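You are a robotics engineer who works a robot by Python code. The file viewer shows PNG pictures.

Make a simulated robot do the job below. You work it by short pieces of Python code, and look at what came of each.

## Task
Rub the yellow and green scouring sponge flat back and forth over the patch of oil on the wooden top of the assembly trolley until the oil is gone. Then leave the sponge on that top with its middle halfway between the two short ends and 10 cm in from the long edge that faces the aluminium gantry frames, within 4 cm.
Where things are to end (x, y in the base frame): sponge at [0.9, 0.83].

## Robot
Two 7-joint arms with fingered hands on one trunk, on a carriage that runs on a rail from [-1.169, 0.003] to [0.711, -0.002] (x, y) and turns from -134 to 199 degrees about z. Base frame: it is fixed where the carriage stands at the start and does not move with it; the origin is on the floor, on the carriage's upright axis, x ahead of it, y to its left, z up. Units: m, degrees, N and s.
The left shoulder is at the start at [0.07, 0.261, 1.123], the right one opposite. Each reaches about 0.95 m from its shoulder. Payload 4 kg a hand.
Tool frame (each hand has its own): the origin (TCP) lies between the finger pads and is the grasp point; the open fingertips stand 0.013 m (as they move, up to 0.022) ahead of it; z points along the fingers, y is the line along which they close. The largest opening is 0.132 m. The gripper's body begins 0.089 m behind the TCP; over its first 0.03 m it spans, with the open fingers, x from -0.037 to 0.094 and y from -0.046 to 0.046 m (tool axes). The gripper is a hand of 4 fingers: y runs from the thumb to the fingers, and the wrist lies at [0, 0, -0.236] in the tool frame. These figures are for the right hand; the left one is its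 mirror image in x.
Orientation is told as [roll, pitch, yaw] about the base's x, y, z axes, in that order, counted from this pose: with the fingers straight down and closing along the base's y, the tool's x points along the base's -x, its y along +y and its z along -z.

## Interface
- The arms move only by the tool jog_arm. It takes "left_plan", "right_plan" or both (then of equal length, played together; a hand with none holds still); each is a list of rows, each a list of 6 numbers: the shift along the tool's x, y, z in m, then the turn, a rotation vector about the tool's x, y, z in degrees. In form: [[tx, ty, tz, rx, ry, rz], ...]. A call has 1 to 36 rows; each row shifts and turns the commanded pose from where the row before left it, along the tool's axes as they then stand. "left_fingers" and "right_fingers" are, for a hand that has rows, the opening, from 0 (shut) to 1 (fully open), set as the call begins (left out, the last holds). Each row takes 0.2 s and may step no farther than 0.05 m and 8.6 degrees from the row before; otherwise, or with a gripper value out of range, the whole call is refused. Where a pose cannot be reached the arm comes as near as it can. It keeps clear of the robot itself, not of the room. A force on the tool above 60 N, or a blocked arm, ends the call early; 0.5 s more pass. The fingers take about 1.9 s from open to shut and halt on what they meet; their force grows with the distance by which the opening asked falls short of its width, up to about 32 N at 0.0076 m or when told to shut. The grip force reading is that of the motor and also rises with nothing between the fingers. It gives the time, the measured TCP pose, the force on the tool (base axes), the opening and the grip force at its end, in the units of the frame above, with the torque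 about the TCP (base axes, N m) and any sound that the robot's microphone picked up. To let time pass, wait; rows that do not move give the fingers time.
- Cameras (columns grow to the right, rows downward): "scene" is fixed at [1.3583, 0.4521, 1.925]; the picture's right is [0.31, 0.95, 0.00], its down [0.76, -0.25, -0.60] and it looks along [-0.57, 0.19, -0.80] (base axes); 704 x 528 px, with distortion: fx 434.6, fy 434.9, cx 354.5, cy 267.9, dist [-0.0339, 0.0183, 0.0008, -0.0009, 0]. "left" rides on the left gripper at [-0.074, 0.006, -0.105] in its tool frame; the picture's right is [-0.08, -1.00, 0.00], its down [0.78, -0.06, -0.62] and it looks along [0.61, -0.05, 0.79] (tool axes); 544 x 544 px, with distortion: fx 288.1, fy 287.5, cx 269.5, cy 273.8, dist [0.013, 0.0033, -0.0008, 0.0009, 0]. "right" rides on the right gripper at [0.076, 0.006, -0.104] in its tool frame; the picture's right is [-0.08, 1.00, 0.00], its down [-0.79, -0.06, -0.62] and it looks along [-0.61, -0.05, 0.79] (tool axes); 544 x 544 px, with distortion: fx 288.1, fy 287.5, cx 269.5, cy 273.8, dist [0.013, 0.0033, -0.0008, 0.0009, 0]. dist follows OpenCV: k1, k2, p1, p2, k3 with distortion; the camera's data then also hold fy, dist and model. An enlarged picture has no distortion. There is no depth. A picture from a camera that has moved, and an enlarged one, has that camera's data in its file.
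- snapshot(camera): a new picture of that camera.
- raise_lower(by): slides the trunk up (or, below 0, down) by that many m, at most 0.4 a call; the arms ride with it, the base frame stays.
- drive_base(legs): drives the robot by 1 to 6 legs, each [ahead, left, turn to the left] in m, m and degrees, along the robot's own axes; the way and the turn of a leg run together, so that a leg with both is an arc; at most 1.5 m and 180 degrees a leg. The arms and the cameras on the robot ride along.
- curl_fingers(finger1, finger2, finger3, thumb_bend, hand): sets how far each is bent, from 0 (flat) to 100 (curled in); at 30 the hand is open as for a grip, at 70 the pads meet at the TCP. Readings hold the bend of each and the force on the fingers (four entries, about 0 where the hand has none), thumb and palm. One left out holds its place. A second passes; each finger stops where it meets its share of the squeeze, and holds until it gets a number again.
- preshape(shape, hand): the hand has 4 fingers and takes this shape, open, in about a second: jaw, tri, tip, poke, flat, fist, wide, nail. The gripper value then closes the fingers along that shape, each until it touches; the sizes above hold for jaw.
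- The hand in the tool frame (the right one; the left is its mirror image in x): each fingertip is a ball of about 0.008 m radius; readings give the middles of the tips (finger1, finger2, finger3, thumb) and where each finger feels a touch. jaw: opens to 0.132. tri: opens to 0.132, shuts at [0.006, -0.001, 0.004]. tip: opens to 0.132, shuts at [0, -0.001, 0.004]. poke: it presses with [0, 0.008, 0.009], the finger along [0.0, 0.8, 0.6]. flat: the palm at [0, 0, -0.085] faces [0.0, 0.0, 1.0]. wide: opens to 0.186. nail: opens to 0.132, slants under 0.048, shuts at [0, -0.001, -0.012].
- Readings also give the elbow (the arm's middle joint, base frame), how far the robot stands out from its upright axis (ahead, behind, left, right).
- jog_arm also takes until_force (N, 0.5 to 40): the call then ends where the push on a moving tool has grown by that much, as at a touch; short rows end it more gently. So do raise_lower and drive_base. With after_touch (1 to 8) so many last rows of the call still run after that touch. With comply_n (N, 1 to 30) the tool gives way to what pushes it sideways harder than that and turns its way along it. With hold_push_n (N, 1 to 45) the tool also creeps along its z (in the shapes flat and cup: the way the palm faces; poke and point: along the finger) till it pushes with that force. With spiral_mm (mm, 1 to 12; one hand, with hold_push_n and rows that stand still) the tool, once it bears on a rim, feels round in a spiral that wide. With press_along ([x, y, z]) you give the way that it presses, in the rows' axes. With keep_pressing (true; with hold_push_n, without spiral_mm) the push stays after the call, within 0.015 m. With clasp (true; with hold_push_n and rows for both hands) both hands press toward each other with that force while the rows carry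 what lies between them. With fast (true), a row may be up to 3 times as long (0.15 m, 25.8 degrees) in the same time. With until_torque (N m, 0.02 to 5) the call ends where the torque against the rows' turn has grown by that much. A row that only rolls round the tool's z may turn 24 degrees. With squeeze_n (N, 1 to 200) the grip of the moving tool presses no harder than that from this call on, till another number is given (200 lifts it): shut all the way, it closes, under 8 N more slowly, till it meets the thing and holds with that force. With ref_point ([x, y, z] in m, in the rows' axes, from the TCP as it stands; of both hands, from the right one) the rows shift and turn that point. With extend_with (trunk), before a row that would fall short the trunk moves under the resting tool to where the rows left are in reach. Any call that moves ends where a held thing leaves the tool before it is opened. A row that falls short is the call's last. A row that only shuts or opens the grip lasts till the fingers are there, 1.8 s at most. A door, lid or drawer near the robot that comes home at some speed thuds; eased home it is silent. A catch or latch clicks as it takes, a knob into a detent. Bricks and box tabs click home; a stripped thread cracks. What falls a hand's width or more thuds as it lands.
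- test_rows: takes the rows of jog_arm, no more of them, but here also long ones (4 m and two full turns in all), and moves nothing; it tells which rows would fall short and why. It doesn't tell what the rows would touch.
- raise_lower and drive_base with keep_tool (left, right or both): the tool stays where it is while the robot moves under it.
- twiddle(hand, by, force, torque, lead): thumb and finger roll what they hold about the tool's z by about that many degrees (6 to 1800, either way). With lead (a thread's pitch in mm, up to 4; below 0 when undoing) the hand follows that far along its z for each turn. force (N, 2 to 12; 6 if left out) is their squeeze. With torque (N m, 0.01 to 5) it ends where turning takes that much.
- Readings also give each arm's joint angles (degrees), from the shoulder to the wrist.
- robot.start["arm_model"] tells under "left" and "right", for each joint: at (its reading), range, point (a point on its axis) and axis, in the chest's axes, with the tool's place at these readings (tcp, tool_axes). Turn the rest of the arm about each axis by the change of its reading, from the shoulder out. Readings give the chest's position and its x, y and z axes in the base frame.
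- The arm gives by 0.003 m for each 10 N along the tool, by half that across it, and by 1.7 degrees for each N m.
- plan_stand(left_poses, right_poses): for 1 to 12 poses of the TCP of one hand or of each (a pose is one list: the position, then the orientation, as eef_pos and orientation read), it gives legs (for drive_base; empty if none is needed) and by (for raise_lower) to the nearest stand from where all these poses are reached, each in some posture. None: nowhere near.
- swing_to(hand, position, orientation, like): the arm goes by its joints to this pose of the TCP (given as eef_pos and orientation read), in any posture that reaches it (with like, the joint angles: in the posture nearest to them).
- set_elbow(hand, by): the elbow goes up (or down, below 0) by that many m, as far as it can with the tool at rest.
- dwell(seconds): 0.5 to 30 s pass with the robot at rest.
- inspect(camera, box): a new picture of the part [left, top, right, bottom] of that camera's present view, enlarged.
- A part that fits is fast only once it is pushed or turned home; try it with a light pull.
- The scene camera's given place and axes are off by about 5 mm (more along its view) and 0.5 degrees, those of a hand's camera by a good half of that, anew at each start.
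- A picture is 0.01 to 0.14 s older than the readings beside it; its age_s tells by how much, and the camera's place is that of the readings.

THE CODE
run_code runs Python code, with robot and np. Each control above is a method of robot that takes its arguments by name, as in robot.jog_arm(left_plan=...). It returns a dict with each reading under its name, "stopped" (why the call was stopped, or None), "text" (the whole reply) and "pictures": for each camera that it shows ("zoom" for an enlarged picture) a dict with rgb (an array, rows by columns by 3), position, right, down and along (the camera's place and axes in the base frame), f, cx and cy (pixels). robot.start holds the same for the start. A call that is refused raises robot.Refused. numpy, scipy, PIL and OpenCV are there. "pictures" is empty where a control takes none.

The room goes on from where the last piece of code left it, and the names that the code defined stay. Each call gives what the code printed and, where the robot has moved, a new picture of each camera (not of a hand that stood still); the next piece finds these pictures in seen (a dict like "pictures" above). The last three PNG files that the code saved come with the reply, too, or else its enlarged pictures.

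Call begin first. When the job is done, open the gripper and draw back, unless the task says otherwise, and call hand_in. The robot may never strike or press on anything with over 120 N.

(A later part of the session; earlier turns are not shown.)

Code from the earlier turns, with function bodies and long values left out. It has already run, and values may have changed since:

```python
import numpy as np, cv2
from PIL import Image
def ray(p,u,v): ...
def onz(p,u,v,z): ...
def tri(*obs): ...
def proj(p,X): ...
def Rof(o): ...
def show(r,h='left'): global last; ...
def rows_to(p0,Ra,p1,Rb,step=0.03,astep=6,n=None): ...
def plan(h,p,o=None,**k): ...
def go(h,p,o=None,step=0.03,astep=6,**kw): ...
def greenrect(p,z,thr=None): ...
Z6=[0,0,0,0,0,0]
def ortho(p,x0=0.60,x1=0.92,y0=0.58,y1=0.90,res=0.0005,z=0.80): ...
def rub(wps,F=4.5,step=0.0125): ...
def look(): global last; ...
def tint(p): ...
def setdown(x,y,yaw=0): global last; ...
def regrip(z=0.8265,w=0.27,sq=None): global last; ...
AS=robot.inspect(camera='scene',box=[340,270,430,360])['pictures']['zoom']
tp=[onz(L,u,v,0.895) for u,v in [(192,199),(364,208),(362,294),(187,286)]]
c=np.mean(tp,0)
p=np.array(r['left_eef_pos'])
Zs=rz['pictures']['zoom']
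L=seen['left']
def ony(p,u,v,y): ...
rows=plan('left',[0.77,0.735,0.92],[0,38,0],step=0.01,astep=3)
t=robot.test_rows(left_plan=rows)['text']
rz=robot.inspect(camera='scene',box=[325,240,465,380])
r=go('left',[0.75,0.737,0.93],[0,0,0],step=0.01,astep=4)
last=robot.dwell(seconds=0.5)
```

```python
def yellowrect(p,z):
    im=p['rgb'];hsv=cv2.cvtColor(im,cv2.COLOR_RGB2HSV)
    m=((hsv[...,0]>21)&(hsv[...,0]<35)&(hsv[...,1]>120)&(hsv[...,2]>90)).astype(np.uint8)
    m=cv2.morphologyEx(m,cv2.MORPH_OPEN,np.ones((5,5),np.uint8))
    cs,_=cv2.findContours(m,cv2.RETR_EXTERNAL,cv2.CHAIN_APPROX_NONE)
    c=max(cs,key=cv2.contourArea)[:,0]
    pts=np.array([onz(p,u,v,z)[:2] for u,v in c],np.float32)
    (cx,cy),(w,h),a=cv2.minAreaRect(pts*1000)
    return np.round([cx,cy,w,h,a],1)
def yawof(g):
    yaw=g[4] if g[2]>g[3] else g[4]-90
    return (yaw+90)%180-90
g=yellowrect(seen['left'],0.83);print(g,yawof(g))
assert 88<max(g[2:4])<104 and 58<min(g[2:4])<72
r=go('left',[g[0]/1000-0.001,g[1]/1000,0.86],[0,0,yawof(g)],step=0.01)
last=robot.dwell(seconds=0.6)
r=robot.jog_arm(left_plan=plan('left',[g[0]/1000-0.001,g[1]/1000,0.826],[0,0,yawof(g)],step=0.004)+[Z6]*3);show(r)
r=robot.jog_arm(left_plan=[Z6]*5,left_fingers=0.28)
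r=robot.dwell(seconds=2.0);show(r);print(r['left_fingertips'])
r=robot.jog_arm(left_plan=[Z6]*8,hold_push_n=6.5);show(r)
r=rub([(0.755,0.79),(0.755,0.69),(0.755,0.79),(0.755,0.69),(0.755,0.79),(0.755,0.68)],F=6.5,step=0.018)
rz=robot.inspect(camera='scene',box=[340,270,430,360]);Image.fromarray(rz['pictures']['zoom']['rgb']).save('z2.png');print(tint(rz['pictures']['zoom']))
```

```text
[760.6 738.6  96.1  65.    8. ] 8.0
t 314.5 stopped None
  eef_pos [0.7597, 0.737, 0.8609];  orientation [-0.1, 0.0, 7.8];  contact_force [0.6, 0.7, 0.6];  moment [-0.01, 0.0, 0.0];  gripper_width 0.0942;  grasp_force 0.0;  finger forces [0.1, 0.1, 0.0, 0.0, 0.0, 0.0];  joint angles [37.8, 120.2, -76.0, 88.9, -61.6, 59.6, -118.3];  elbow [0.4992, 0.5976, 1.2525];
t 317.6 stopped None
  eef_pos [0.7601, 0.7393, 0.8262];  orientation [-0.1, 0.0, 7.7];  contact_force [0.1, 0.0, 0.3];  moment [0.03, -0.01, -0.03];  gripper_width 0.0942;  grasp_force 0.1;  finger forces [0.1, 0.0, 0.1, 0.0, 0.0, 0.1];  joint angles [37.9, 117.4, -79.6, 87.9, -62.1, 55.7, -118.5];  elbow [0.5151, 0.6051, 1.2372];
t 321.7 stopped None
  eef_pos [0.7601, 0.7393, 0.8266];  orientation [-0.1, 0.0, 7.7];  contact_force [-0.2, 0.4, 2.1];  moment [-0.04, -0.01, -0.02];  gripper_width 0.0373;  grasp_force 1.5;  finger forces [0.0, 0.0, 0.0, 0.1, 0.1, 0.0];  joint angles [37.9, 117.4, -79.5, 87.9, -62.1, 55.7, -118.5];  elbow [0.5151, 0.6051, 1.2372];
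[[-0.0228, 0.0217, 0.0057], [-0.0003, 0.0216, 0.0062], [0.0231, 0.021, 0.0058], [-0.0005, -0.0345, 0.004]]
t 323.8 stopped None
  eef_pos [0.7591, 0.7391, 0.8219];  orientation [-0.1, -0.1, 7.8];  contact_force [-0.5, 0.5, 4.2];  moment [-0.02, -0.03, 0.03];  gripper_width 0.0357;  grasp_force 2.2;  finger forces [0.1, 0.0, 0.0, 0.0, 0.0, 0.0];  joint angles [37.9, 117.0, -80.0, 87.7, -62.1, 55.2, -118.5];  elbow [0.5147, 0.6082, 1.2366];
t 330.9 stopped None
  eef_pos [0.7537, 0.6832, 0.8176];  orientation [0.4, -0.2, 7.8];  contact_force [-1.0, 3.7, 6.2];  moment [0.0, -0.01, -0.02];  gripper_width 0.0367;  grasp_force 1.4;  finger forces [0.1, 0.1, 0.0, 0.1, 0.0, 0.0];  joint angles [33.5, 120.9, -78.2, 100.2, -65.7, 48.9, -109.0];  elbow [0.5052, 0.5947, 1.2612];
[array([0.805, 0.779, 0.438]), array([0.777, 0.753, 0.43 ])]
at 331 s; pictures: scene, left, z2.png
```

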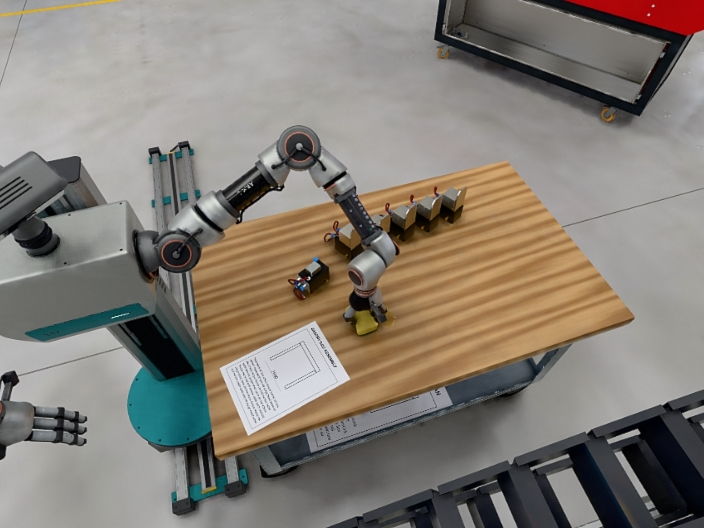

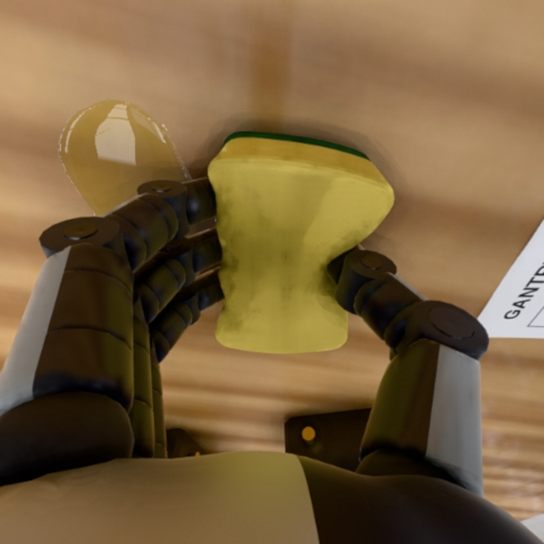

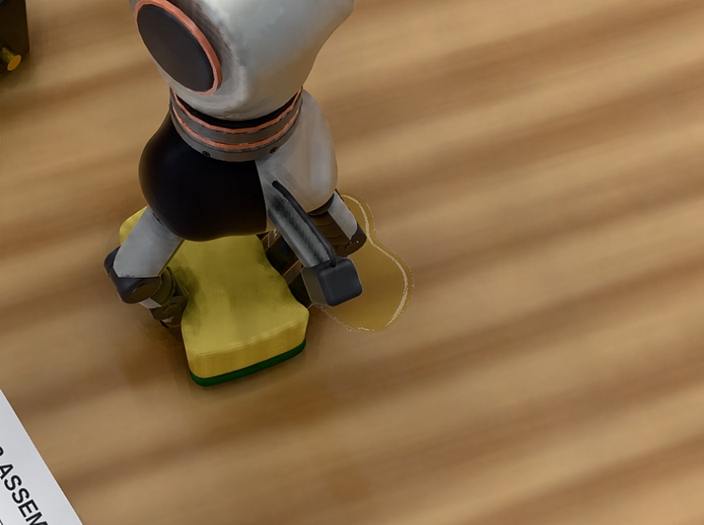

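```python
def chk():
    global rz
    rz=robot.inspect(camera='scene',box=[340,270,430,360]);print('TINT',tint(rz['pictures']['zoom']))
bouts=[([(0.755,0.77),(0.755,0.68)],0.0052),
       ([(0.755,0.79),(0.755,0.69),(0.755,0.79),(0.755,0.69),(0.755,0.79),(0.755,0.68)],0.0185),
       ([(0.755,0.79),(0.755,0.69)]*4+[(0.755,0.79),(0.755,0.68)],0.036),
       ([(0.755,0.79),(0.755,0.69),(0.755,0.79),(0.755,0.69),(0.755,0.79),(0.755,0.68)],0.0185)]
for w,st in bouts:
    if last['left_eef_pos'][2]<0.8148 or last['stopped']: break
    r=rub(w,F=6,step=st);chk()
Image.fromarray(rz['pictures']['zoom']['rgb']).save('z2.png')
```

```text
t 338.4 stopped None
  eef_pos [0.7578, 0.6764, 0.8183];  orientation [0.3, -0.1, 7.7];  contact_force [0.5, 1.6, 5.1];  moment [0.04, -0.02, -0.03];  gripper_width 0.0376;  grasp_force 3.2;  finger forces [0.0, 0.1, 0.0, 0.0, 0.1, 0.0];  joint angles [32.7, 121.0, -77.5, 101.0, -65.7, 48.6, -108.3];  elbow [0.5114, 0.5928, 1.2623];
TINT [array([0.823, 0.798, 0.443]), array([0.788, 0.766, 0.439])]
t 346.1 stopped None
  eef_pos [0.7545, 0.6792, 0.8178];  orientation [0.3, -0.1, 7.7];  contact_force [-0.6, 2.7, 5.9];  moment [0.01, 0.0, 0.02];  gripper_width 0.0369;  grasp_force 1.2;  finger forces [0.0, 0.1, 0.0, 0.0, 0.0, 0.1];  joint angles [31.4, 121.5, -77.6, 100.7, -64.3, 47.5, -109.6];  elbow [0.5128, 0.5948, 1.2657];
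TINT [array([0.819, 0.793, 0.443]), array([0.781, 0.758, 0.437])]
t 352.6 stopped None
  eef_pos [0.7544, 0.6808, 0.8177];  orientation [0.4, -0.2, 7.7];  contact_force [0.1, 2.6, 5.3];  moment [-0.03, 0.01, -0.03];  gripper_width 0.037;  grasp_force 1.6;  finger forces [0.0, 0.1, 0.0, 0.0, 0.0, 0.0];  joint angles [29.7, 121.6, -77.0, 100.8, -63.3, 46.5, -110.1];  elbow [0.5164, 0.5933, 1.2713];
TINT [array([0.795, 0.764, 0.414]), array([0.76 , 0.734, 0.415])]
t 360.3 stopped None
  eef_pos [0.7546, 0.6799, 0.8169];  orientation [0.4, -0.1, 7.7];  contact_force [1.0, 2.6, 6.7];  moment [0.0, 0.02, 0.01];  gripper_width 0.0377;  grasp_force 3.8;  finger forces [0.0, 0.0, 0.0, 0.0, 0.1, 0.1];  joint angles [29.0, 121.7, -76.9, 100.9, -62.8, 46.1, -110.3];  elbow [0.5201, 0.5932, 1.2708];
TINT [array([0.826, 0.796, 0.441]), array([0.779, 0.755, 0.429])]
at 360 s; pictures: scene, z2.png
```

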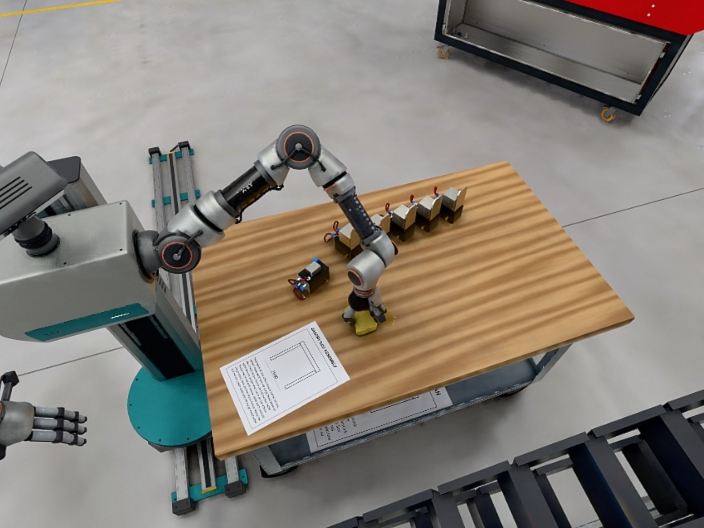

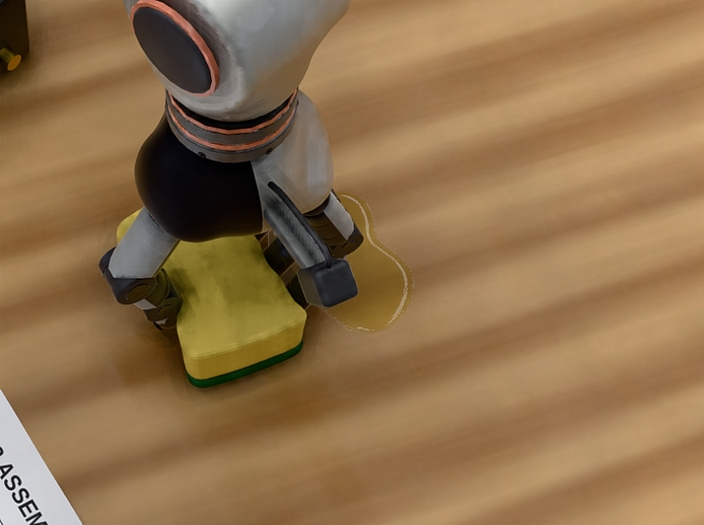

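```python
W=[(0.755,0.79),(0.755,0.69),(0.755,0.79),(0.755,0.69),(0.755,0.79),(0.755,0.68)]
r=robot.jog_arm(left_plan=[Z6]*8,hold_push_n=2);last=r
r=rub(W,F=2,step=0.0185);chk()
def regrip2(z=0.827,w=0.27,sq=None,rect=None):
    global last
    r=robot.jog_arm(left_plan=[Z6]*5,left_fingers=0.66)
    last=robot.dwell(seconds=0.8)
    s=robot.snapshot(camera='left')['pictures']['left'];g=(rect or yellowrect)(s,0.83);print('sponge',g)
    assert 86<max(g[2:4])<108 and 56<min(g[2:4])<74
    yaw=yawof(g);assert abs(yaw)<25
    rows=plan('left',[g[0]/1000-0.001,g[1]/1000,z],[0,0,yaw],step=0.005,astep=2)
    last=robot.jog_arm(left_plan=rows+[Z6]*3)
    r=robot.jog_arm(left_plan=[Z6]*5,left_fingers=w)
    r=robot.dwell(seconds=1.5)
    if sq:
        r=robot.jog_arm(left_plan=[Z6]*5,left_fingers=0,squeeze_n=sq);r=robot.dwell(seconds=2.5)
    show(r);print(r['left_fingertips'])
r=rub([(0.755,0.71)],F=2,step=0.01)
regrip2(0.8275,0.28,sq=14)
r=robot.jog_arm(left_plan=[Z6]*10,hold_push_n=9);show(r)
if r['left_eef_pos'][2]>0.816:
    r=rub(W,F=9,step=0.0185);chk()
Image.fromarray(rz['pictures']['zoom']['rgb']).save('z2.png')
```

```text
t 370.0 stopped None
  eef_pos [0.7552, 0.6806, 0.8234];  orientation [0.3, -0.1, 7.7];  contact_force [0.6, 1.7, 3.4];  moment [-0.04, -0.06, 0.01];  gripper_width 0.0376;  grasp_force 2.4;  finger forces [0.0, 0.0, 0.0, 0.0, 0.0, 0.0];  joint angles [28.9, 122.3, -76.5, 100.9, -62.1, 46.6, -110.9];  elbow [0.5164, 0.591, 1.2742];
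TINT [array([0.817, 0.786, 0.431]), array([0.799, 0.777, 0.465])]
t 371.0 stopped None
  eef_pos [0.7539, 0.7086, 0.8227];  orientation [0.0, -0.1, 7.7];  contact_force [0.3, -2.0, 2.2];  moment [-0.03, -0.01, 0.0];  gripper_width 0.0373;  grasp_force 3.3;  finger forces [0.1, 0.0, 0.0, 0.0, 0.0, 0.2];  joint angles [30.4, 120.6, -77.8, 95.0, -59.5, 49.0, -116.2];  elbow [0.5177, 0.5951, 1.2624];
sponge [755.6 705.6  95.6  64.3   8. ]
t 383.0 stopped None
  eef_pos [0.7543, 0.7052, 0.8279];  orientation [-0.2, 0.1, 7.8];  contact_force [0.5, 0.1, 3.1];  moment [0.01, -0.02, 0.02];  gripper_width 0.0289;  grasp_force 13.8;  finger forces [0.1, 0.1, 0.1, 0.1, 0.0, 0.1];  joint angles [30.4, 121.2, -77.3, 95.7, -59.4, 49.7, -115.9];  elbow [0.5165, 0.5967, 1.2661];
[[-0.0234, 0.0176, 0.0052], [-0.0005, 0.0168, 0.0042], [0.0236, 0.0171, 0.0037], [0.0005, -0.0258, 0.0031]]
t 385.2 stopped None
  eef_pos [0.7545, 0.7052, 0.824];  orientation [-0.2, 0.0, 7.8];  contact_force [-0.1, 0.9, 6.8];  moment [-0.02, 0.0, -0.01];  gripper_width 0.0289;  grasp_force 14.1;  finger forces [0.0, 0.0, 0.0, 0.0, 0.0, 0.1];  joint angles [30.3, 120.7, -77.8, 95.5, -59.5, 49.0, -115.9];  elbow [0.5171, 0.5907, 1.2632];
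t 392.7 stopped None
  eef_pos [0.7556, 0.6808, 0.8186];  orientation [0.1, -0.1, 7.9];  contact_force [-0.4, 4.1, 8.1];  moment [0.04, -0.01, -0.01];  gripper_width 0.0284;  grasp_force 14.0;  finger forces [0.1, 0.1, 0.1, 0.0, 0.1, 0.0];  joint angles [28.5, 121.8, -76.7, 100.4, -61.7, 46.3, -111.2];  elbow [0.5197, 0.5915, 1.2738];
TINT [array([0.822, 0.795, 0.44 ]), array([0.793, 0.768, 0.448])]
at 393 s; pictures: scene, left, z2.png
```

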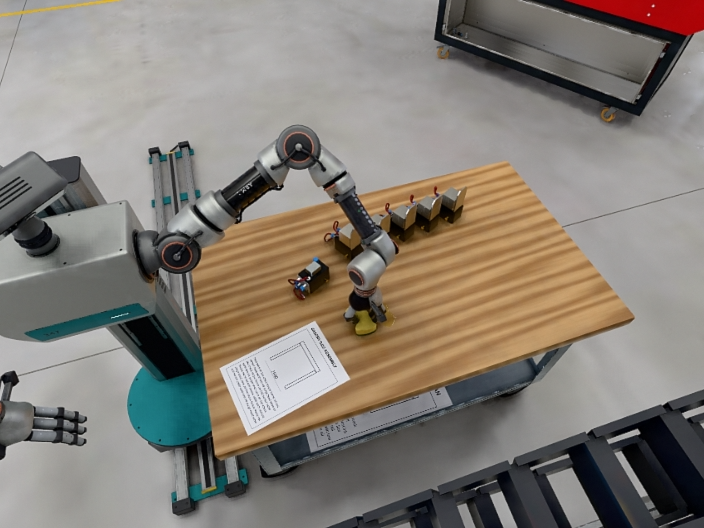

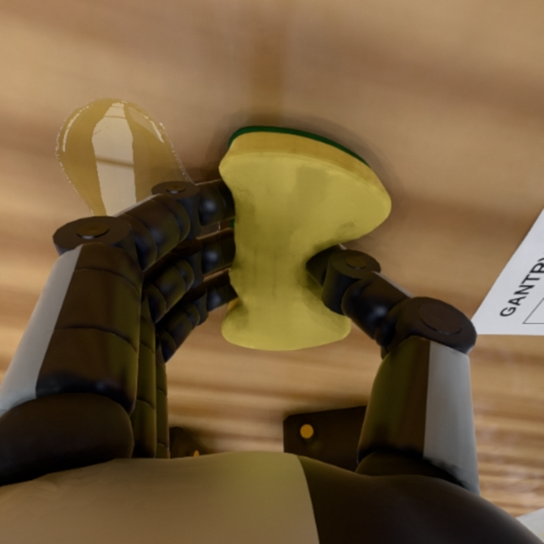

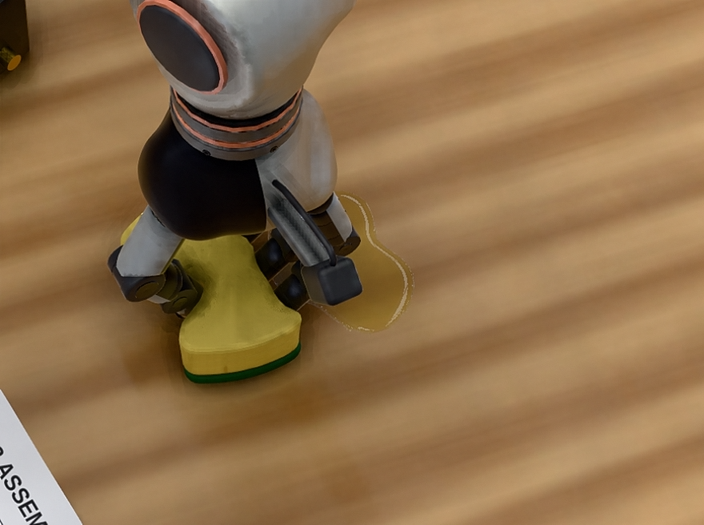

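```python
for x in (0.71,0.80,0.755):
    if last['left_eef_pos'][2]<0.815 or last['stopped']: break
    r=rub([(x,0.665),(x,0.82),(x,0.665),(x,0.82),(x,0.67)],F=8,step=0.022)
chk()
r=rub([(0.755,0.738)],F=4,step=0.012)
r=robot.jog_arm(left_plan=[[0,0,-0.002,0,0,0]]*3+[Z6]*2);show(r)
r=robot.jog_arm(left_plan=[Z6]*5,left_fingers=0.66,squeeze_n=200)
last=robot.dwell(seconds=0.8)
r=robot.jog_arm(left_plan=[[0,0,-0.008,0,0,0]]*5+[Z6]*3);show(r)
s=robot.snapshot(camera='left')['pictures']['left'];g=yellowrect(s,0.83);print('sponge',g)
```

```text
t 399.4 stopped None
  eef_pos [0.7102, 0.6687, 0.8199];  orientation [0.0, 0.1, 7.8];  contact_force [-0.3, 4.2, 8.3];  moment [0.05, 0.01, -0.01];  gripper_width 0.0283;  grasp_force 13.8;  finger forces [0.0, 0.1, 0.0, 0.1, 0.1, 0.0];  joint angles [31.7, 126.9, -84.3, 105.6, -61.2, 42.4, -114.7];  elbow [0.4922, 0.5745, 1.2889];
t 406.2 stopped None
  eef_pos [0.7979, 0.6725, 0.8205];  orientation [0.0, 0.1, 7.8];  contact_force [-0.3, 3.8, 8.1];  moment [0.01, 0.01, 0.01];  gripper_width 0.0283;  grasp_force 13.8;  finger forces [0.0, 0.1, 0.0, 0.0, 0.0, 0.0];  joint angles [23.5, 117.9, -67.4, 98.4, -63.5, 49.4, -105.5];  elbow [0.5465, 0.5987, 1.2594];
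t 412.7 stopped None
  eef_pos [0.7564, 0.668, 0.8215];  orientation [0.1, -0.1, 7.9];  contact_force [0.3, 2.5, 8.2];  moment [0.01, -0.04, -0.01];  gripper_width 0.0283;  grasp_force 14.4;  finger forces [0.0, 0.0, 0.0, 0.1, 0.0, 0.1];  joint angles [26.9, 122.6, -75.6, 102.7, -62.0, 45.1, -109.5];  elbow [0.5216, 0.5887, 1.275];
TINT [array([0.841, 0.817, 0.444]), array([0.827, 0.805, 0.454])]
t 414.3 stopped None
  eef_pos [0.7552, 0.7377, 0.8227];  orientation [-0.5, 0.0, 7.8];  contact_force [-0.2, -2.2, 5.2];  moment [-0.1, -0.03, 0.01];  gripper_width 0.0276;  grasp_force 14.2;  finger forces [0.1, 0.1, 0.1, 0.0, 0.0, 0.0];  joint angles [30.3, 118.6, -78.4, 89.0, -56.1, 51.2, -121.5];  elbow [0.5251, 0.6013, 1.2535];
t 415.3 stopped None
  eef_pos [0.7533, 0.7367, 0.8259];  orientation [-0.2, 0.1, 7.7];  contact_force [0.5, -0.9, 2.9];  moment [-0.07, 0.0, 0.02];  gripper_width 0.0275;  grasp_force 14.3;  finger forces [0.0, 0.1, 0.1, 0.0, 0.0, 0.0];  joint angles [30.3, 119.1, -78.1, 89.1, -56.2, 51.4, -121.5];  elbow [0.5232, 0.6004, 1.2571];
t 419.6 stopped None
  eef_pos [0.7557, 0.7377, 0.8655];  orientation [-0.1, 0.1, 7.7];  contact_force [0.8, 0.0, 0.2];  moment [-0.01, 0.02, 0.02];  gripper_width 0.0874;  grasp_force 0.0;  finger forces [0.1, 0.1, 0.0, 0.0, 0.0, 0.0];  joint angles [30.3, 122.5, -74.7, 89.8, -55.4, 55.6, -121.8];  elbow [0.5127, 0.5905, 1.2718];
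sponge [754.8 734.7  96.7  65.1   7.4]
at 420 s; pictures: scene, left, 259_zoom.png
```

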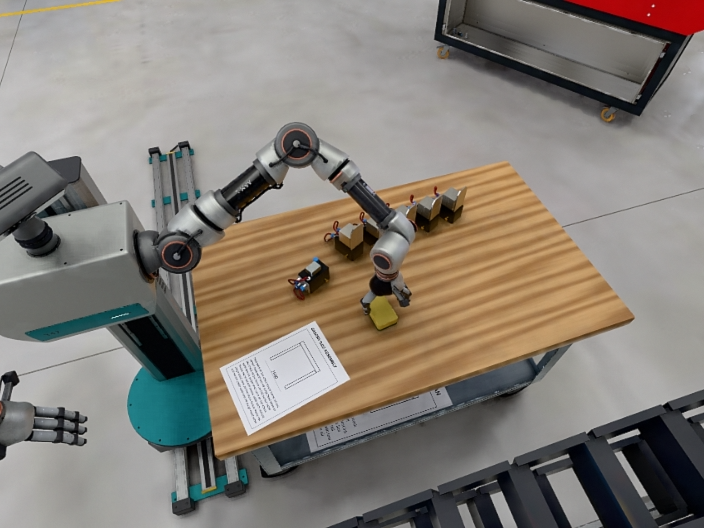

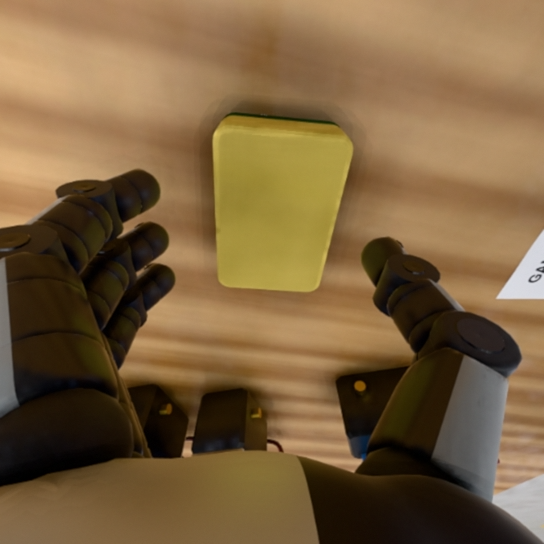

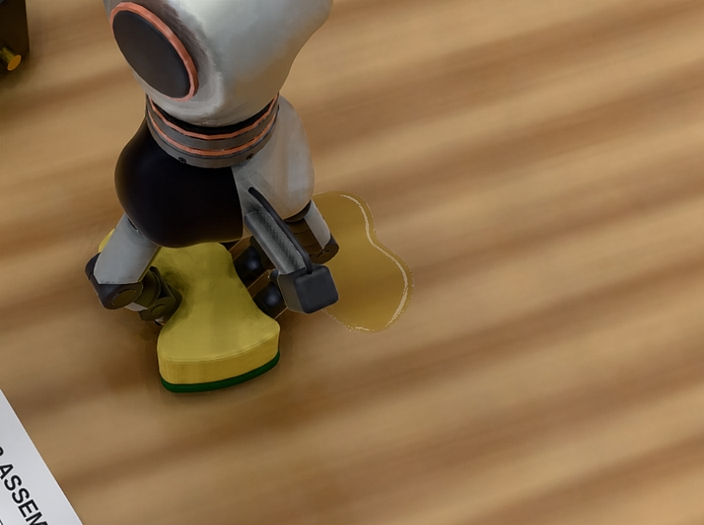

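```python
r=robot.jog_arm(left_plan=[Z6]*5,left_fingers=0.17);last=r
last=robot.jog_arm(left_plan=plan('left',[g[0]/1000-0.001,g[1]/1000,0.846],[0,0,yawof(g)],step=0.006,astep=2)+[Z6]*3);show(last)
for i in range(10):
    r=robot.jog_arm(left_plan=[[0,0,0.003,0,0,0]]+[Z6]*3);last=r
    if r['left_mean force'][2]>14 or r['left_eef_pos'][2]<0.823: break
show(r)
r=rub([(0.795,0.742),(0.715,0.734),(0.795,0.742),(0.715,0.734),(0.755,0.738)],F=15,step=0.013)
s=robot.snapshot(camera='left')['pictures']['left'];g=yellowrect(s,0.828);print(g)
if not r['stopped'] and r['left_eef_pos'][2]>0.82 and abs(g[0]/1000-r['left_eef_pos'][0])<0.015:
    r=rub([(0.755,0.775),(0.755,0.70),(0.755,0.775),(0.755,0.70),(0.755,0.775),(0.755,0.675)],F=15,step=0.014)
chk();Image.fromarray(rz['pictures']['zoom']['rgb']).save('z2.png')
```

```text
t 423.5 stopped None
  eef_pos [0.7509, 0.735, 0.8464];  orientation [-0.2, 0.1, 7.7];  contact_force [-0.1, 0.4, -0.4];  moment [0.04, -0.02, 0.02];  gripper_width 0.023;  grasp_force 0.1;  finger forces [0.1, 0.1, 0.0, 0.0, 0.0, 0.0];  joint angles [30.5, 121.4, -76.8, 90.4, -56.0, 53.2, -121.3];  elbow [0.5148, 0.5938, 1.2683];
t 430.6 stopped None
  eef_pos [0.753, 0.734, 0.8331];  orientation [0.2, -0.2, 7.8];  contact_force [-1.1, 1.4, 15.7];  moment [0.14, 0.01, 0.01];  gripper_width 0.0228;  grasp_force 0.1;  finger forces [0.1, 0.1, 0.0, 0.1, 0.0, 0.0];  joint angles [30.3, 119.9, -77.7, 90.0, -56.6, 51.4, -120.8];  elbow [0.5198, 0.5979, 1.2567];
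t 436.7 stopped None
  eef_pos [0.7511, 0.7372, 0.8341];  orientation [0.0, 0.2, 7.9];  contact_force [-6.2, -0.6, 14.9];  moment [0.07, 0.09, 0.0];  gripper_width 0.0228;  grasp_force 0.0;  finger forces [0.0, 0.0, 0.0, 0.0, 0.0, 0.1];  joint angles [30.1, 119.7, -77.6, 89.3, -56.4, 51.9, -121.3];  elbow [0.5182, 0.5975, 1.2593];
[748.8 735.1 106.9  64.3   7.7]
t 444.0 stopped None
  eef_pos [0.7573, 0.6783, 0.8311];  orientation [0.6, -0.3, 7.9];  contact_force [0.1, 8.4, 17.7];  moment [0.2, -0.02, -0.01];  gripper_width 0.0214;  grasp_force 1.4;  finger forces [0.1, 0.0, 0.0, 0.1, 0.1, 0.0];  joint angles [27.5, 122.9, -74.9, 101.2, -61.4, 46.6, -110.7];  elbow [0.52, 0.5894, 1.279];
TINT [array([0.813, 0.793, 0.439]), array([0.795, 0.781, 0.461])]
at 444 s; pictures: scene, left, z2.png
```

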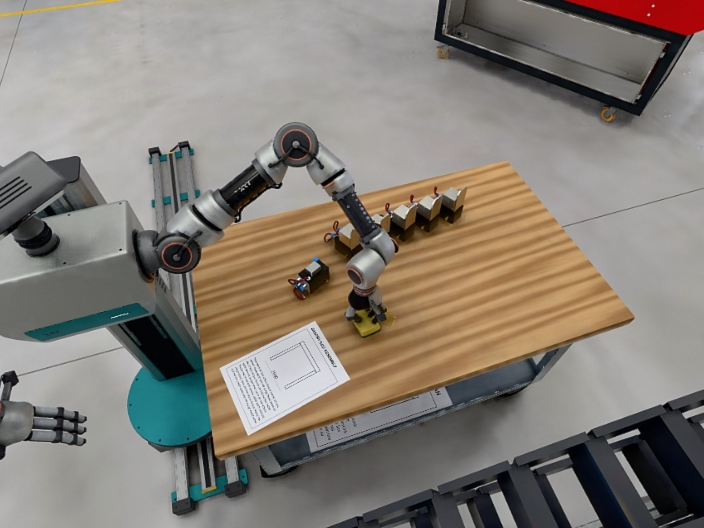

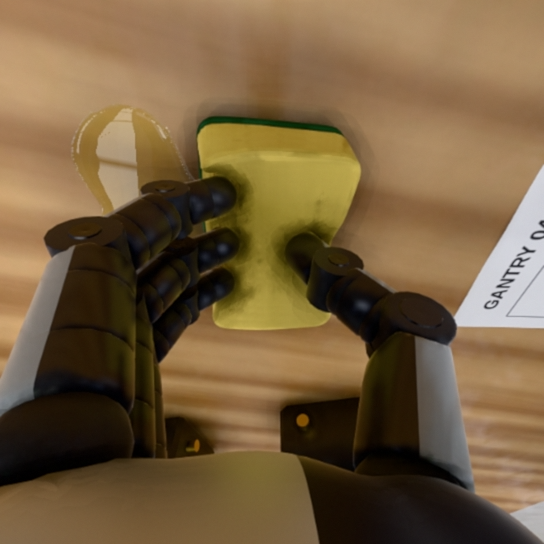

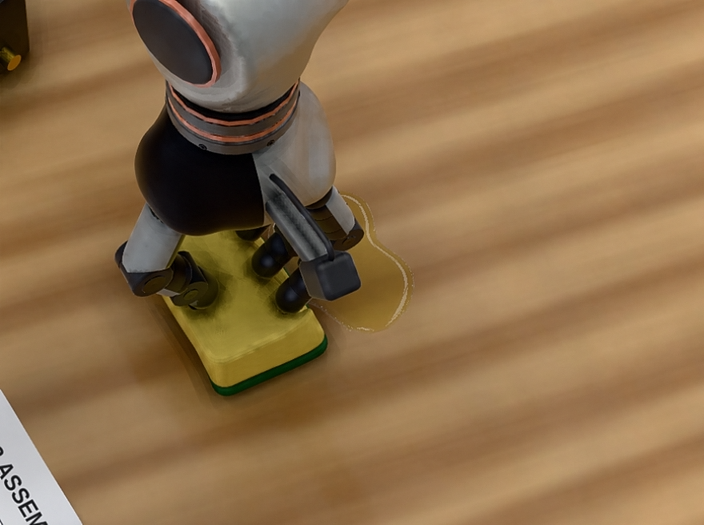

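```python
r=rub([(0.765,0.715)],F=8,step=0.008)
r=robot.jog_arm(left_plan=[[0,0,-0.003,0,0,0]]*6+[[0,0,-0.01,0,0,0]]*3+[Z6]*2);show(r)
r=robot.jog_arm(left_plan=[Z6]*5,left_fingers=0.72);last=r
last=robot.dwell(seconds=0.6)
s=robot.snapshot(camera='left')['pictures']['left'];g=yellowrect(s,0.83);print('sponge',g,yawof(g))
yw=yawof(g);ax=np.array([np.cos(np.radians(yw)),np.sin(np.radians(yw)),0])
gp=np.array([g[0]/1000-0.001,g[1]/1000,0.8215])+0.014*ax
tcp=gp-Rof([0,27,yw])@np.array([0,-0.001,0.005]);print(tcp)
rows=plan('left',tcp+[0,0,0.05],[0,27,yw],step=0.01,astep=3)
t=robot.test_rows(left_plan=rows)['text'];print(t)
if 'every row' in t and 88<max(g[2:4])<104:
    r=robot.jog_arm(left_plan=rows+[Z6]*4);show(r)
    r=robot.jog_arm(left_plan=plan('left',tcp,[0,27,yw],step=0.003)+[Z6]*2,until_force=2.5);show(r)
```

```text
t 445.5 stopped None
  eef_pos [0.7659, 0.7097, 0.8314];  orientation [-0.6, 0.2, 7.7];  contact_force [-1.3, -4.0, 9.7];  moment [-0.13, 0.02, -0.04];  gripper_width 0.0232;  grasp_force 2.5;  finger forces [0.1, 0.0, 0.0, 0.0, 0.0, 0.0];  joint angles [28.7, 120.0, -74.9, 93.5, -58.1, 51.1, -116.6];  elbow [0.5226, 0.5965, 1.2626];
t 447.6 stopped stopped in row 9 (left hand): the held thing left the tool; the commanded pose is now the measured one
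  eef_pos [0.7643, 0.7128, 0.8542];  orientation [-0.2, 0.0, 7.8];  contact_force [-0.3, -0.6, 0.2];  moment [0.01, 0.0, 0.0];  gripper_width 0.0198;  grasp_force 0.1;  finger forces [0.1, 0.0, 0.0, 0.1, 0.0, 0.1];  joint angles [29.0, 122.5, -73.4, 94.4, -57.8, 52.9, -116.6];  elbow [0.5164, 0.5903, 1.2802];
sponge [768.  702.1  98.2  65.1  13.9] 13.900000000000006
[0.7826 0.707  0.826 ]
every row is in reach
left fingertips at the last pose, as now bent (base frame): [[0.787, 0.764, 0.861], [0.767, 0.76, 0.872], [0.747, 0.755, 0.882], [0.795, 0.651, 0.873]]
t 453.3 stopped None
  eef_pos [0.7837, 0.7068, 0.8767];  orientation [0.1, 26.9, 14.1];  contact_force [0.7, -0.4, -0.1];  moment [-0.01, 0.0, 0.02];  gripper_width 0.0949;  grasp_force 0.0;  finger forces [0.0, 0.1, 0.0, 0.1, 0.1, 0.0];  joint angles [1.2, 111.9, -40.6, 76.6, -63.1, 86.8, -104.9];  elbow [0.6173, 0.6123, 1.2367];
t 457.3 stopped None
  eef_pos [0.7804, 0.707, 0.8257];  orientation [0.3, 27.2, 13.8];  contact_force [0.4, 0.6, -0.3];  moment [0.0, 0.0, 0.0];  gripper_width 0.0949;  grasp_force 0.0;  finger forces [0.0, 0.1, 0.0, 0.0, 0.0, 0.0];  joint angles [-2.1, 106.5, -38.6, 75.0, -66.6, 84.1, -103.6];  elbow [0.62, 0.6221, 1.2061];
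at 457 s; pictures: scene, left
```

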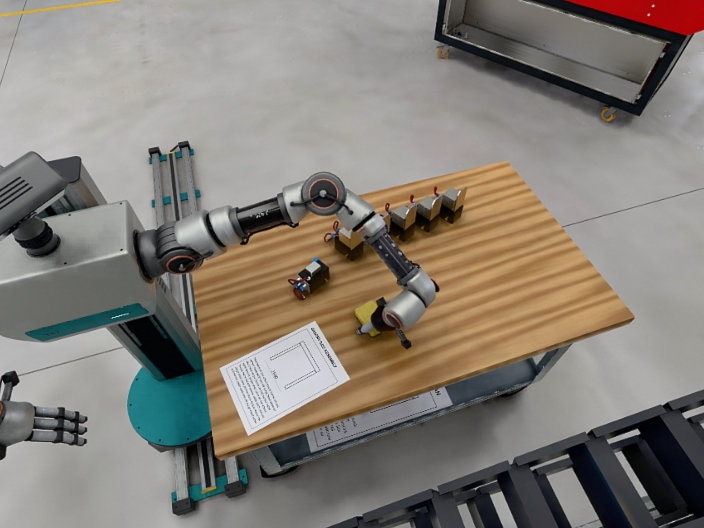

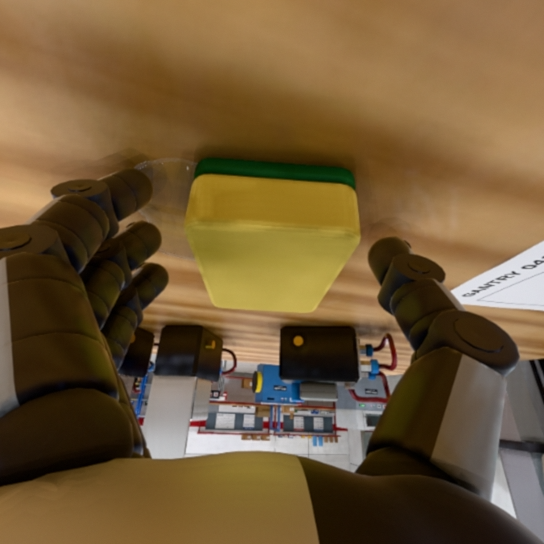

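```python
Q1=robot.inspect(camera='left',box=[350,130,510,290])['pictures']['zoom'];Image.fromarray(Q1['rgb']).save('z1.png')
Q2=robot.inspect(camera='left',box=[90,110,250,270])['pictures']['zoom'];Image.fromarray(Q2['rgb']).save('z2.png')
print(onz(seen['left'],430,210,0.8))
```

```text
[0.8085 0.6393 0.8   ]
at 457 s; pictures: z1.png, z2.png
```

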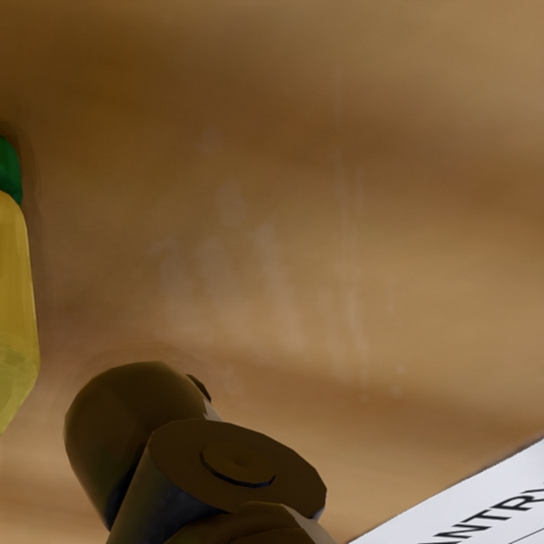

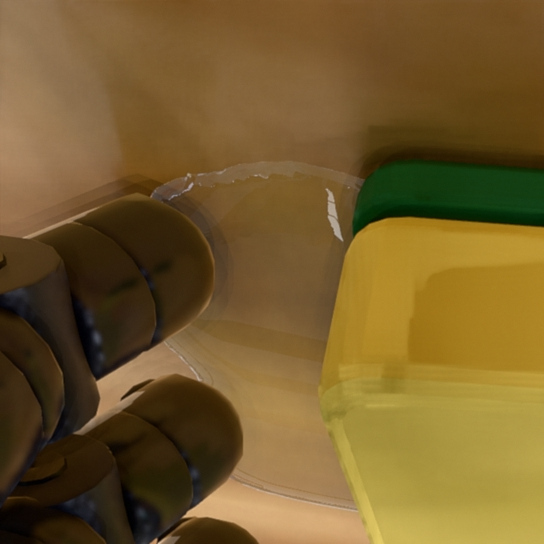

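```python
r=robot.jog_arm(left_plan=[Z6]*3,left_fingers=0.55)
r=robot.jog_arm(left_plan=[Z6]*4,left_fingers=0.35)
r=robot.dwell(seconds=1.2);show(r);print(r['left_fingertips'])
p=np.array(r['left_eef_pos'])
r=go('left',p+[0,0,0.03],None,step=0.005)
Image.fromarray(robot.snapshot(camera='left')['pictures']['left']['rgb']).save('z1.png')
if not r['stopped']:
    r=go('left',[0.80,0.705,0.92],None,step=0.01)
    rows=plan('left',[0.88,0.70,0.92],[0,-57,14],step=0.01,astep=3);print(len(rows))
    t=robot.test_rows(left_plan=rows)['text'];print(t)
    if 'every row' in t:
        r=robot.jog_arm(left_plan=rows+[Z6]*3);show(r)
rz=robot.inspect(camera='scene',box=[300,230,450,380]);Image.fromarray(rz['pictures']['zoom']['rgb']).save('z2.png')
```

```text
t 462.8 stopped None
  eef_pos [0.7817, 0.7066, 0.8269];  orientation [0.3, 27.2, 13.8];  contact_force [0.4, 0.1, 1.6];  moment [-0.01, 0.04, -0.01];  gripper_width 0.0363;  grasp_force 0.9;  finger forces [0.0, 0.1, 0.0, 0.0, 0.0, 0.0];  joint angles [-2.1, 106.5, -38.5, 75.0, -66.6, 84.1, -103.6];  elbow [0.62, 0.6221, 1.2061];
[[-0.023, 0.027, 0.0062], [-0.0001, 0.0254, 0.0058], [0.0232, 0.0253, 0.0055], [-0.0001, -0.0315, 0.0035]]
t 464.5 stopped None
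  eef_pos [0.7808, 0.7059, 0.8561];  orientation [0.3, 27.1, 13.8];  contact_force [0.5, 0.0, -0.2];  moment [0.0, -0.01, 0.01];  gripper_width 0.0364;  grasp_force 0.7;  finger forces [0.0, 0.0, 0.0, 0.0, 0.0, 0.1];  joint angles [0.2, 109.9, -40.3, 76.5, -64.6, 85.5, -104.3];  elbow [0.6181, 0.619, 1.2264];
t 466.4 stopped None
  eef_pos [0.8013, 0.7063, 0.9192];  orientation [0.3, 27.1, 13.8];  contact_force [0.0, 0.4, 0.6];  moment [0.02, -0.01, 0.01];  gripper_width 0.0364;  grasp_force 0.1;  finger forces [0.0, 0.0, 0.0, 0.1, 0.0, 0.0];  joint angles [-0.6, 113.7, -34.1, 74.5, -62.8, 92.7, -105.2];  elbow [0.6227, 0.6081, 1.2538];
29
every row is in reach
left fingertips at the last pose, as now bent (base frame): [[0.89, 0.729, 0.936], [0.878, 0.725, 0.917], [0.866, 0.721, 0.898], [0.89, 0.669, 0.918]]
t 472.8 stopped None
  eef_pos [0.8777, 0.6985, 0.9202];  orientation [-0.4, -56.9, 14.5];  contact_force [-0.4, -0.5, -0.6];  moment [0.01, -0.02, -0.02];  gripper_width 0.0364;  grasp_force 0.0;  finger forces [0.1, 0.1, 0.1, 0.1, 0.0, 0.0];  joint angles [79.0, 129.6, -103.9, 110.2, -62.1, 11.2, -121.6];  elbow [0.3846, 0.5647, 1.1543];
at 473 s; pictures: scene, left, z1.png, z2.png
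```

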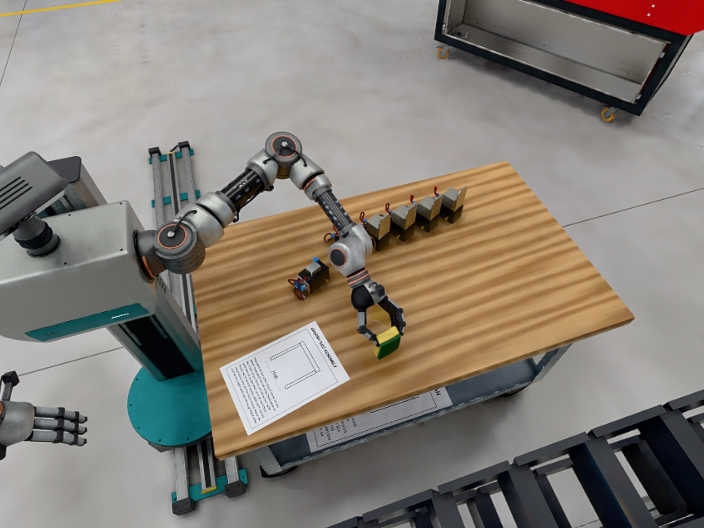

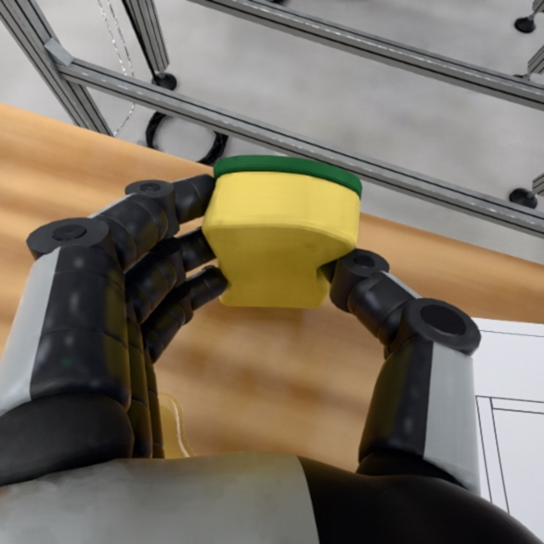

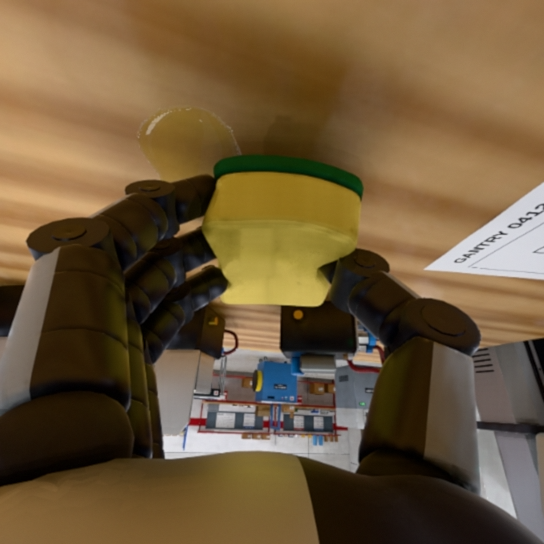

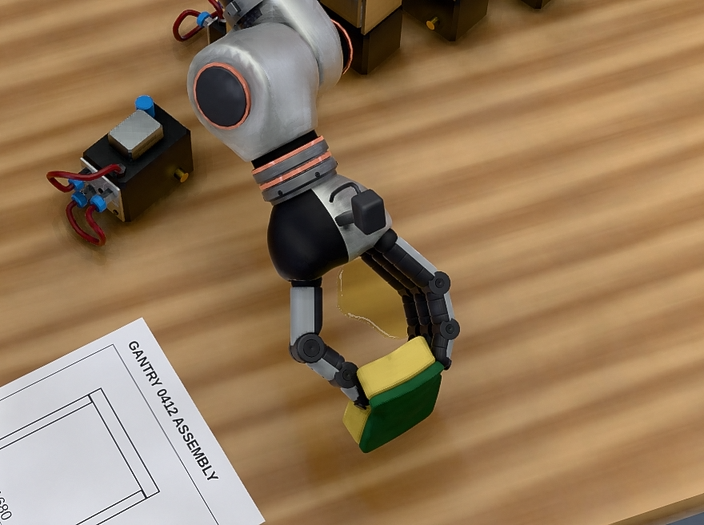

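```python
Zs=rz['pictures']['zoom'];L=seen['left']
a=tri((Zs,373,400),(L,362,181));b=tri((Zs,444,366),(L,213,163));print(a,b)
c=tri((Zs,343,425),(L,322,308));d=tri((Zs,357,372),(L,356,242));print(c,d)
n=np.array([-np.sin(np.radians(14)),np.cos(np.radians(14)),0]);e=np.array([n[1],-n[0],0])
def onpl(p,u,v,P0,n):
    o,dd=ray(p,u,v);return o+dd*((P0-o)@n)/(dd@n)
P0=np.array(last['left_eef_pos'])-0.034*n
for nm,uv in dict(gt=(373,400),gb=(364,454),yt=(357,372),yb=(343,425)).items():
    X=onpl(Zs,*uv,P0,n);print(nm,X,round((X-P0)@e,4))
for nm,uv in dict(gt=(362,181),yt=(356,242),yb=(322,308)).items():
    X=onpl(L,*uv,P0,n);print('L',nm,X,round((X-P0)@e,4))
```

```text
(array([0.9081, 0.6711, 0.9504]), [0.0019, 0.0019]) (array([0.8978, 0.728 , 0.9502]), [0.0006, 0.0006])
(array([0.8802, 0.6599, 0.8634]), [0.0004, 0.0004]) (array([0.883 , 0.6681, 0.9488]), [0.0019, 0.0019])
gt [0.9054 0.6704 0.9457] 0.02
gb [0.9016 0.6694 0.8495] 0.0162
yt [0.8849 0.6653 0.9541] -0.0011
yb [0.8734 0.6624 0.8488] -0.0129
L gt [0.9121 0.672  0.9466] 0.027
L yt [0.8908 0.6667 0.9366] 0.005
L yb [0.8762 0.6631 0.8785] -0.0101
at 473 s; pictures: none, as the robot has not moved
```

```python
r=go('left',[0.88,0.695,0.885],[0,-60,14],step=0.006,astep=1)
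last=robot.dwell(seconds=0.6);show(last)
r=robot.jog_arm(left_plan=plan('left',[0.88,0.695,0.855],None,step=0.0015),until_force=1.2);show(r)
r=robot.jog_arm(left_plan=[Z6]*4,left_fingers=0.45)
r=robot.jog_arm(left_plan=[Z6]*4,left_fingers=0.78);show(r)
last=robot.dwell(seconds=0.8)
p=np.array(last['left_eef_pos'])
r=go('left',p+[0,0,0.09],None,step=0.008)
rz=robot.inspect(camera='scene',box=[300,230,450,380]);Image.fromarray(rz['pictures']['zoom']['rgb']).save('z2.png')
```

```text
t 474.4 stopped None
  eef_pos [0.8807, 0.6967, 0.8844];  orientation [0.0, -60.2, 14.1];  contact_force [0.2, 0.7, 0.3];  moment [0.0, 0.03, 0.0];  gripper_width 0.0364;  grasp_force 0.2;  finger forces [0.1, 0.0, 0.1, 0.0, 0.1, 0.0];  joint angles [90.5, 129.8, -115.3, 108.8, -64.0, 8.2, -127.2];  elbow [0.3779, 0.5661, 1.1048];
t 475.0 stopped None
  eef_pos [0.8805, 0.6965, 0.8843];  orientation [0.0, -60.0, 13.9];  contact_force [-0.2, 0.4, 0.9];  moment [0.01, 0.01, -0.02];  gripper_width 0.0364;  grasp_force 0.5;  finger forces [0.0, 0.0, 0.0, 0.1, 0.1, 0.0];  joint angles [90.4, 129.8, -115.2, 108.8, -64.0, 8.2, -127.1];  elbow [0.3779, 0.5661, 1.1048];
t 478.6 stopped stopped in row 15 (left hand): the force on the tool changed by as much as was asked; the commanded pose now lies on the row's line, as far along as the tool got
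  eef_pos [0.8801, 0.6931, 0.8663];  orientation [0.0, -60.0, 13.9];  contact_force [0.3, -0.3, 0.9];  moment [0.02, 0.0, 0.06];  gripper_width 0.0364;  grasp_force 0.3;  finger forces [0.1, 0.0, 0.0, 0.0, 0.0, 0.1];  joint angles [94.3, 130.0, -119.6, 107.9, -64.9, 7.6, -128.9];  elbow [0.3795, 0.5617, 1.089];
t 482.3 stopped None
  eef_pos [0.8802, 0.6932, 0.866];  orientation [0.0, -60.0, 13.9];  contact_force [-0.8, 0.7, 0.2];  moment [-0.01, 0.02, -0.05];  gripper_width 0.1009;  grasp_force 0.1;  finger forces [0.1, 0.0, 0.0, 0.1, 0.1, 0.0];  joint angles [94.3, 129.9, -119.6, 107.9, -64.9, 7.6, -128.9];  elbow [0.3795, 0.5617, 1.089];
t 486.0 stopped None
  eef_pos [0.8817, 0.6927, 0.9541];  orientation [-0.1, -59.9, 13.9];  contact_force [-0.4, 0.8, -0.3];  moment [-0.03, 0.01, -0.02];  gripper_width 0.1009;  grasp_force 0.1;  finger forces [0.0, 0.0, 0.1, 0.0, 0.1, 0.0];  joint angles [79.2, 131.6, -100.3, 112.2, -62.3, 11.8, -120.5];  elbow [0.374, 0.5566, 1.1576];
at 486 s; pictures: scene, left, z2.png
```

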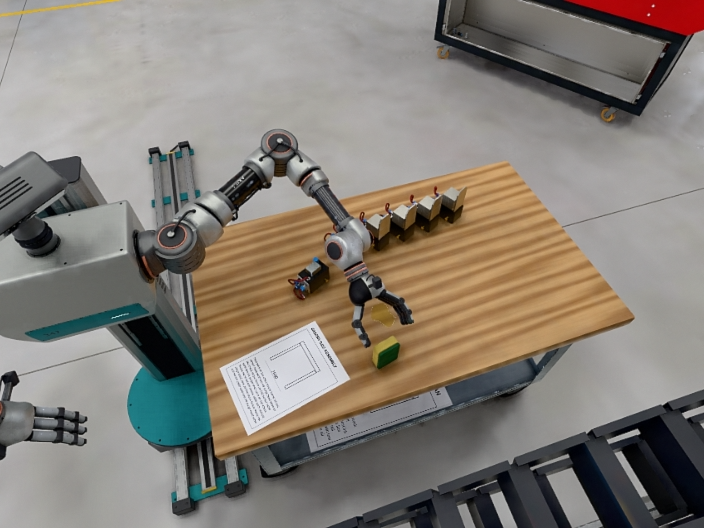

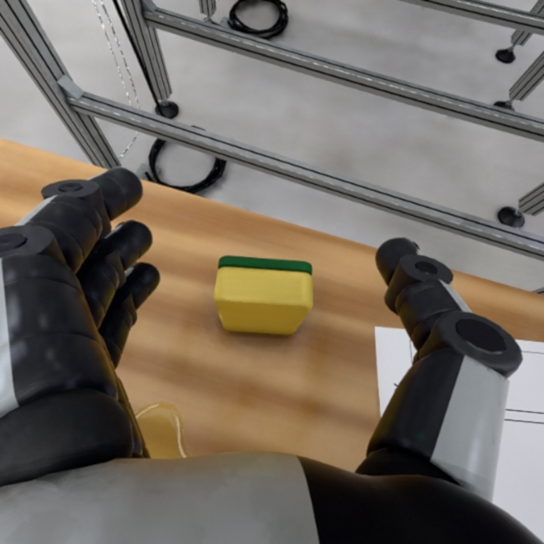

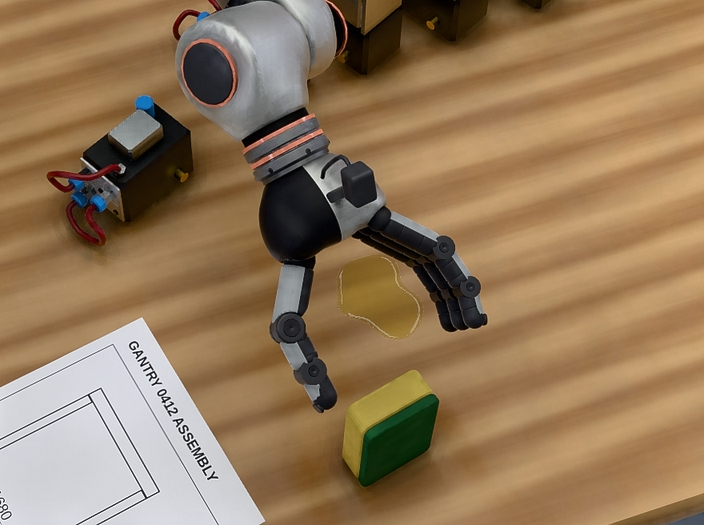

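```python
rows=plan('left',[0.87,0.695,0.96],[0,-30,14],step=0.01,astep=3)
r=robot.jog_arm(left_plan=rows+[Z6]*3);show(r)
M1=robot.snapshot(camera='left')['pictures']['left'];Image.fromarray(M1['rgb']).save('z1.png')
for pit in (30,35,38):
    rows=plan('left',[0.885,0.695,0.94],[0,pit,14],step=0.01,astep=3)
    print(pit,robot.test_rows(left_plan=rows)['text'])
```

```text
t 488.6 stopped None
  eef_pos [0.8692, 0.6962, 0.9615];  orientation [-0.1, -30.1, 13.9];  contact_force [-0.7, -0.1, 0.6];  moment [0.01, 0.01, -0.01];  gripper_width 0.1009;  grasp_force 0.1;  finger forces [0.1, 0.1, 0.0, 0.0, 0.0, 0.0];  joint angles [45.6, 128.0, -70.7, 103.9, -59.5, 38.2, -105.3];  elbow [0.4533, 0.5693, 1.2725];
30 every row is in reach
left fingertips at the last pose, as now bent (base frame): [[0.888, 0.757, 0.923], [0.869, 0.752, 0.935], [0.849, 0.747, 0.946], [0.899, 0.636, 0.936]]
35 every row is in reach
left fingertips at the last pose, as now bent (base frame): [[0.887, 0.756, 0.921], [0.869, 0.752, 0.935], [0.85, 0.747, 0.948], [0.899, 0.636, 0.936]]
38 every row is in reach
left fingertips at the last pose, as now bent (base frame): [[0.886, 0.756, 0.921], [0.869, 0.752, 0.935], [0.851, 0.747, 0.949], [0.899, 0.635, 0.936]]
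at 489 s; pictures: scene, left, z1.png
```

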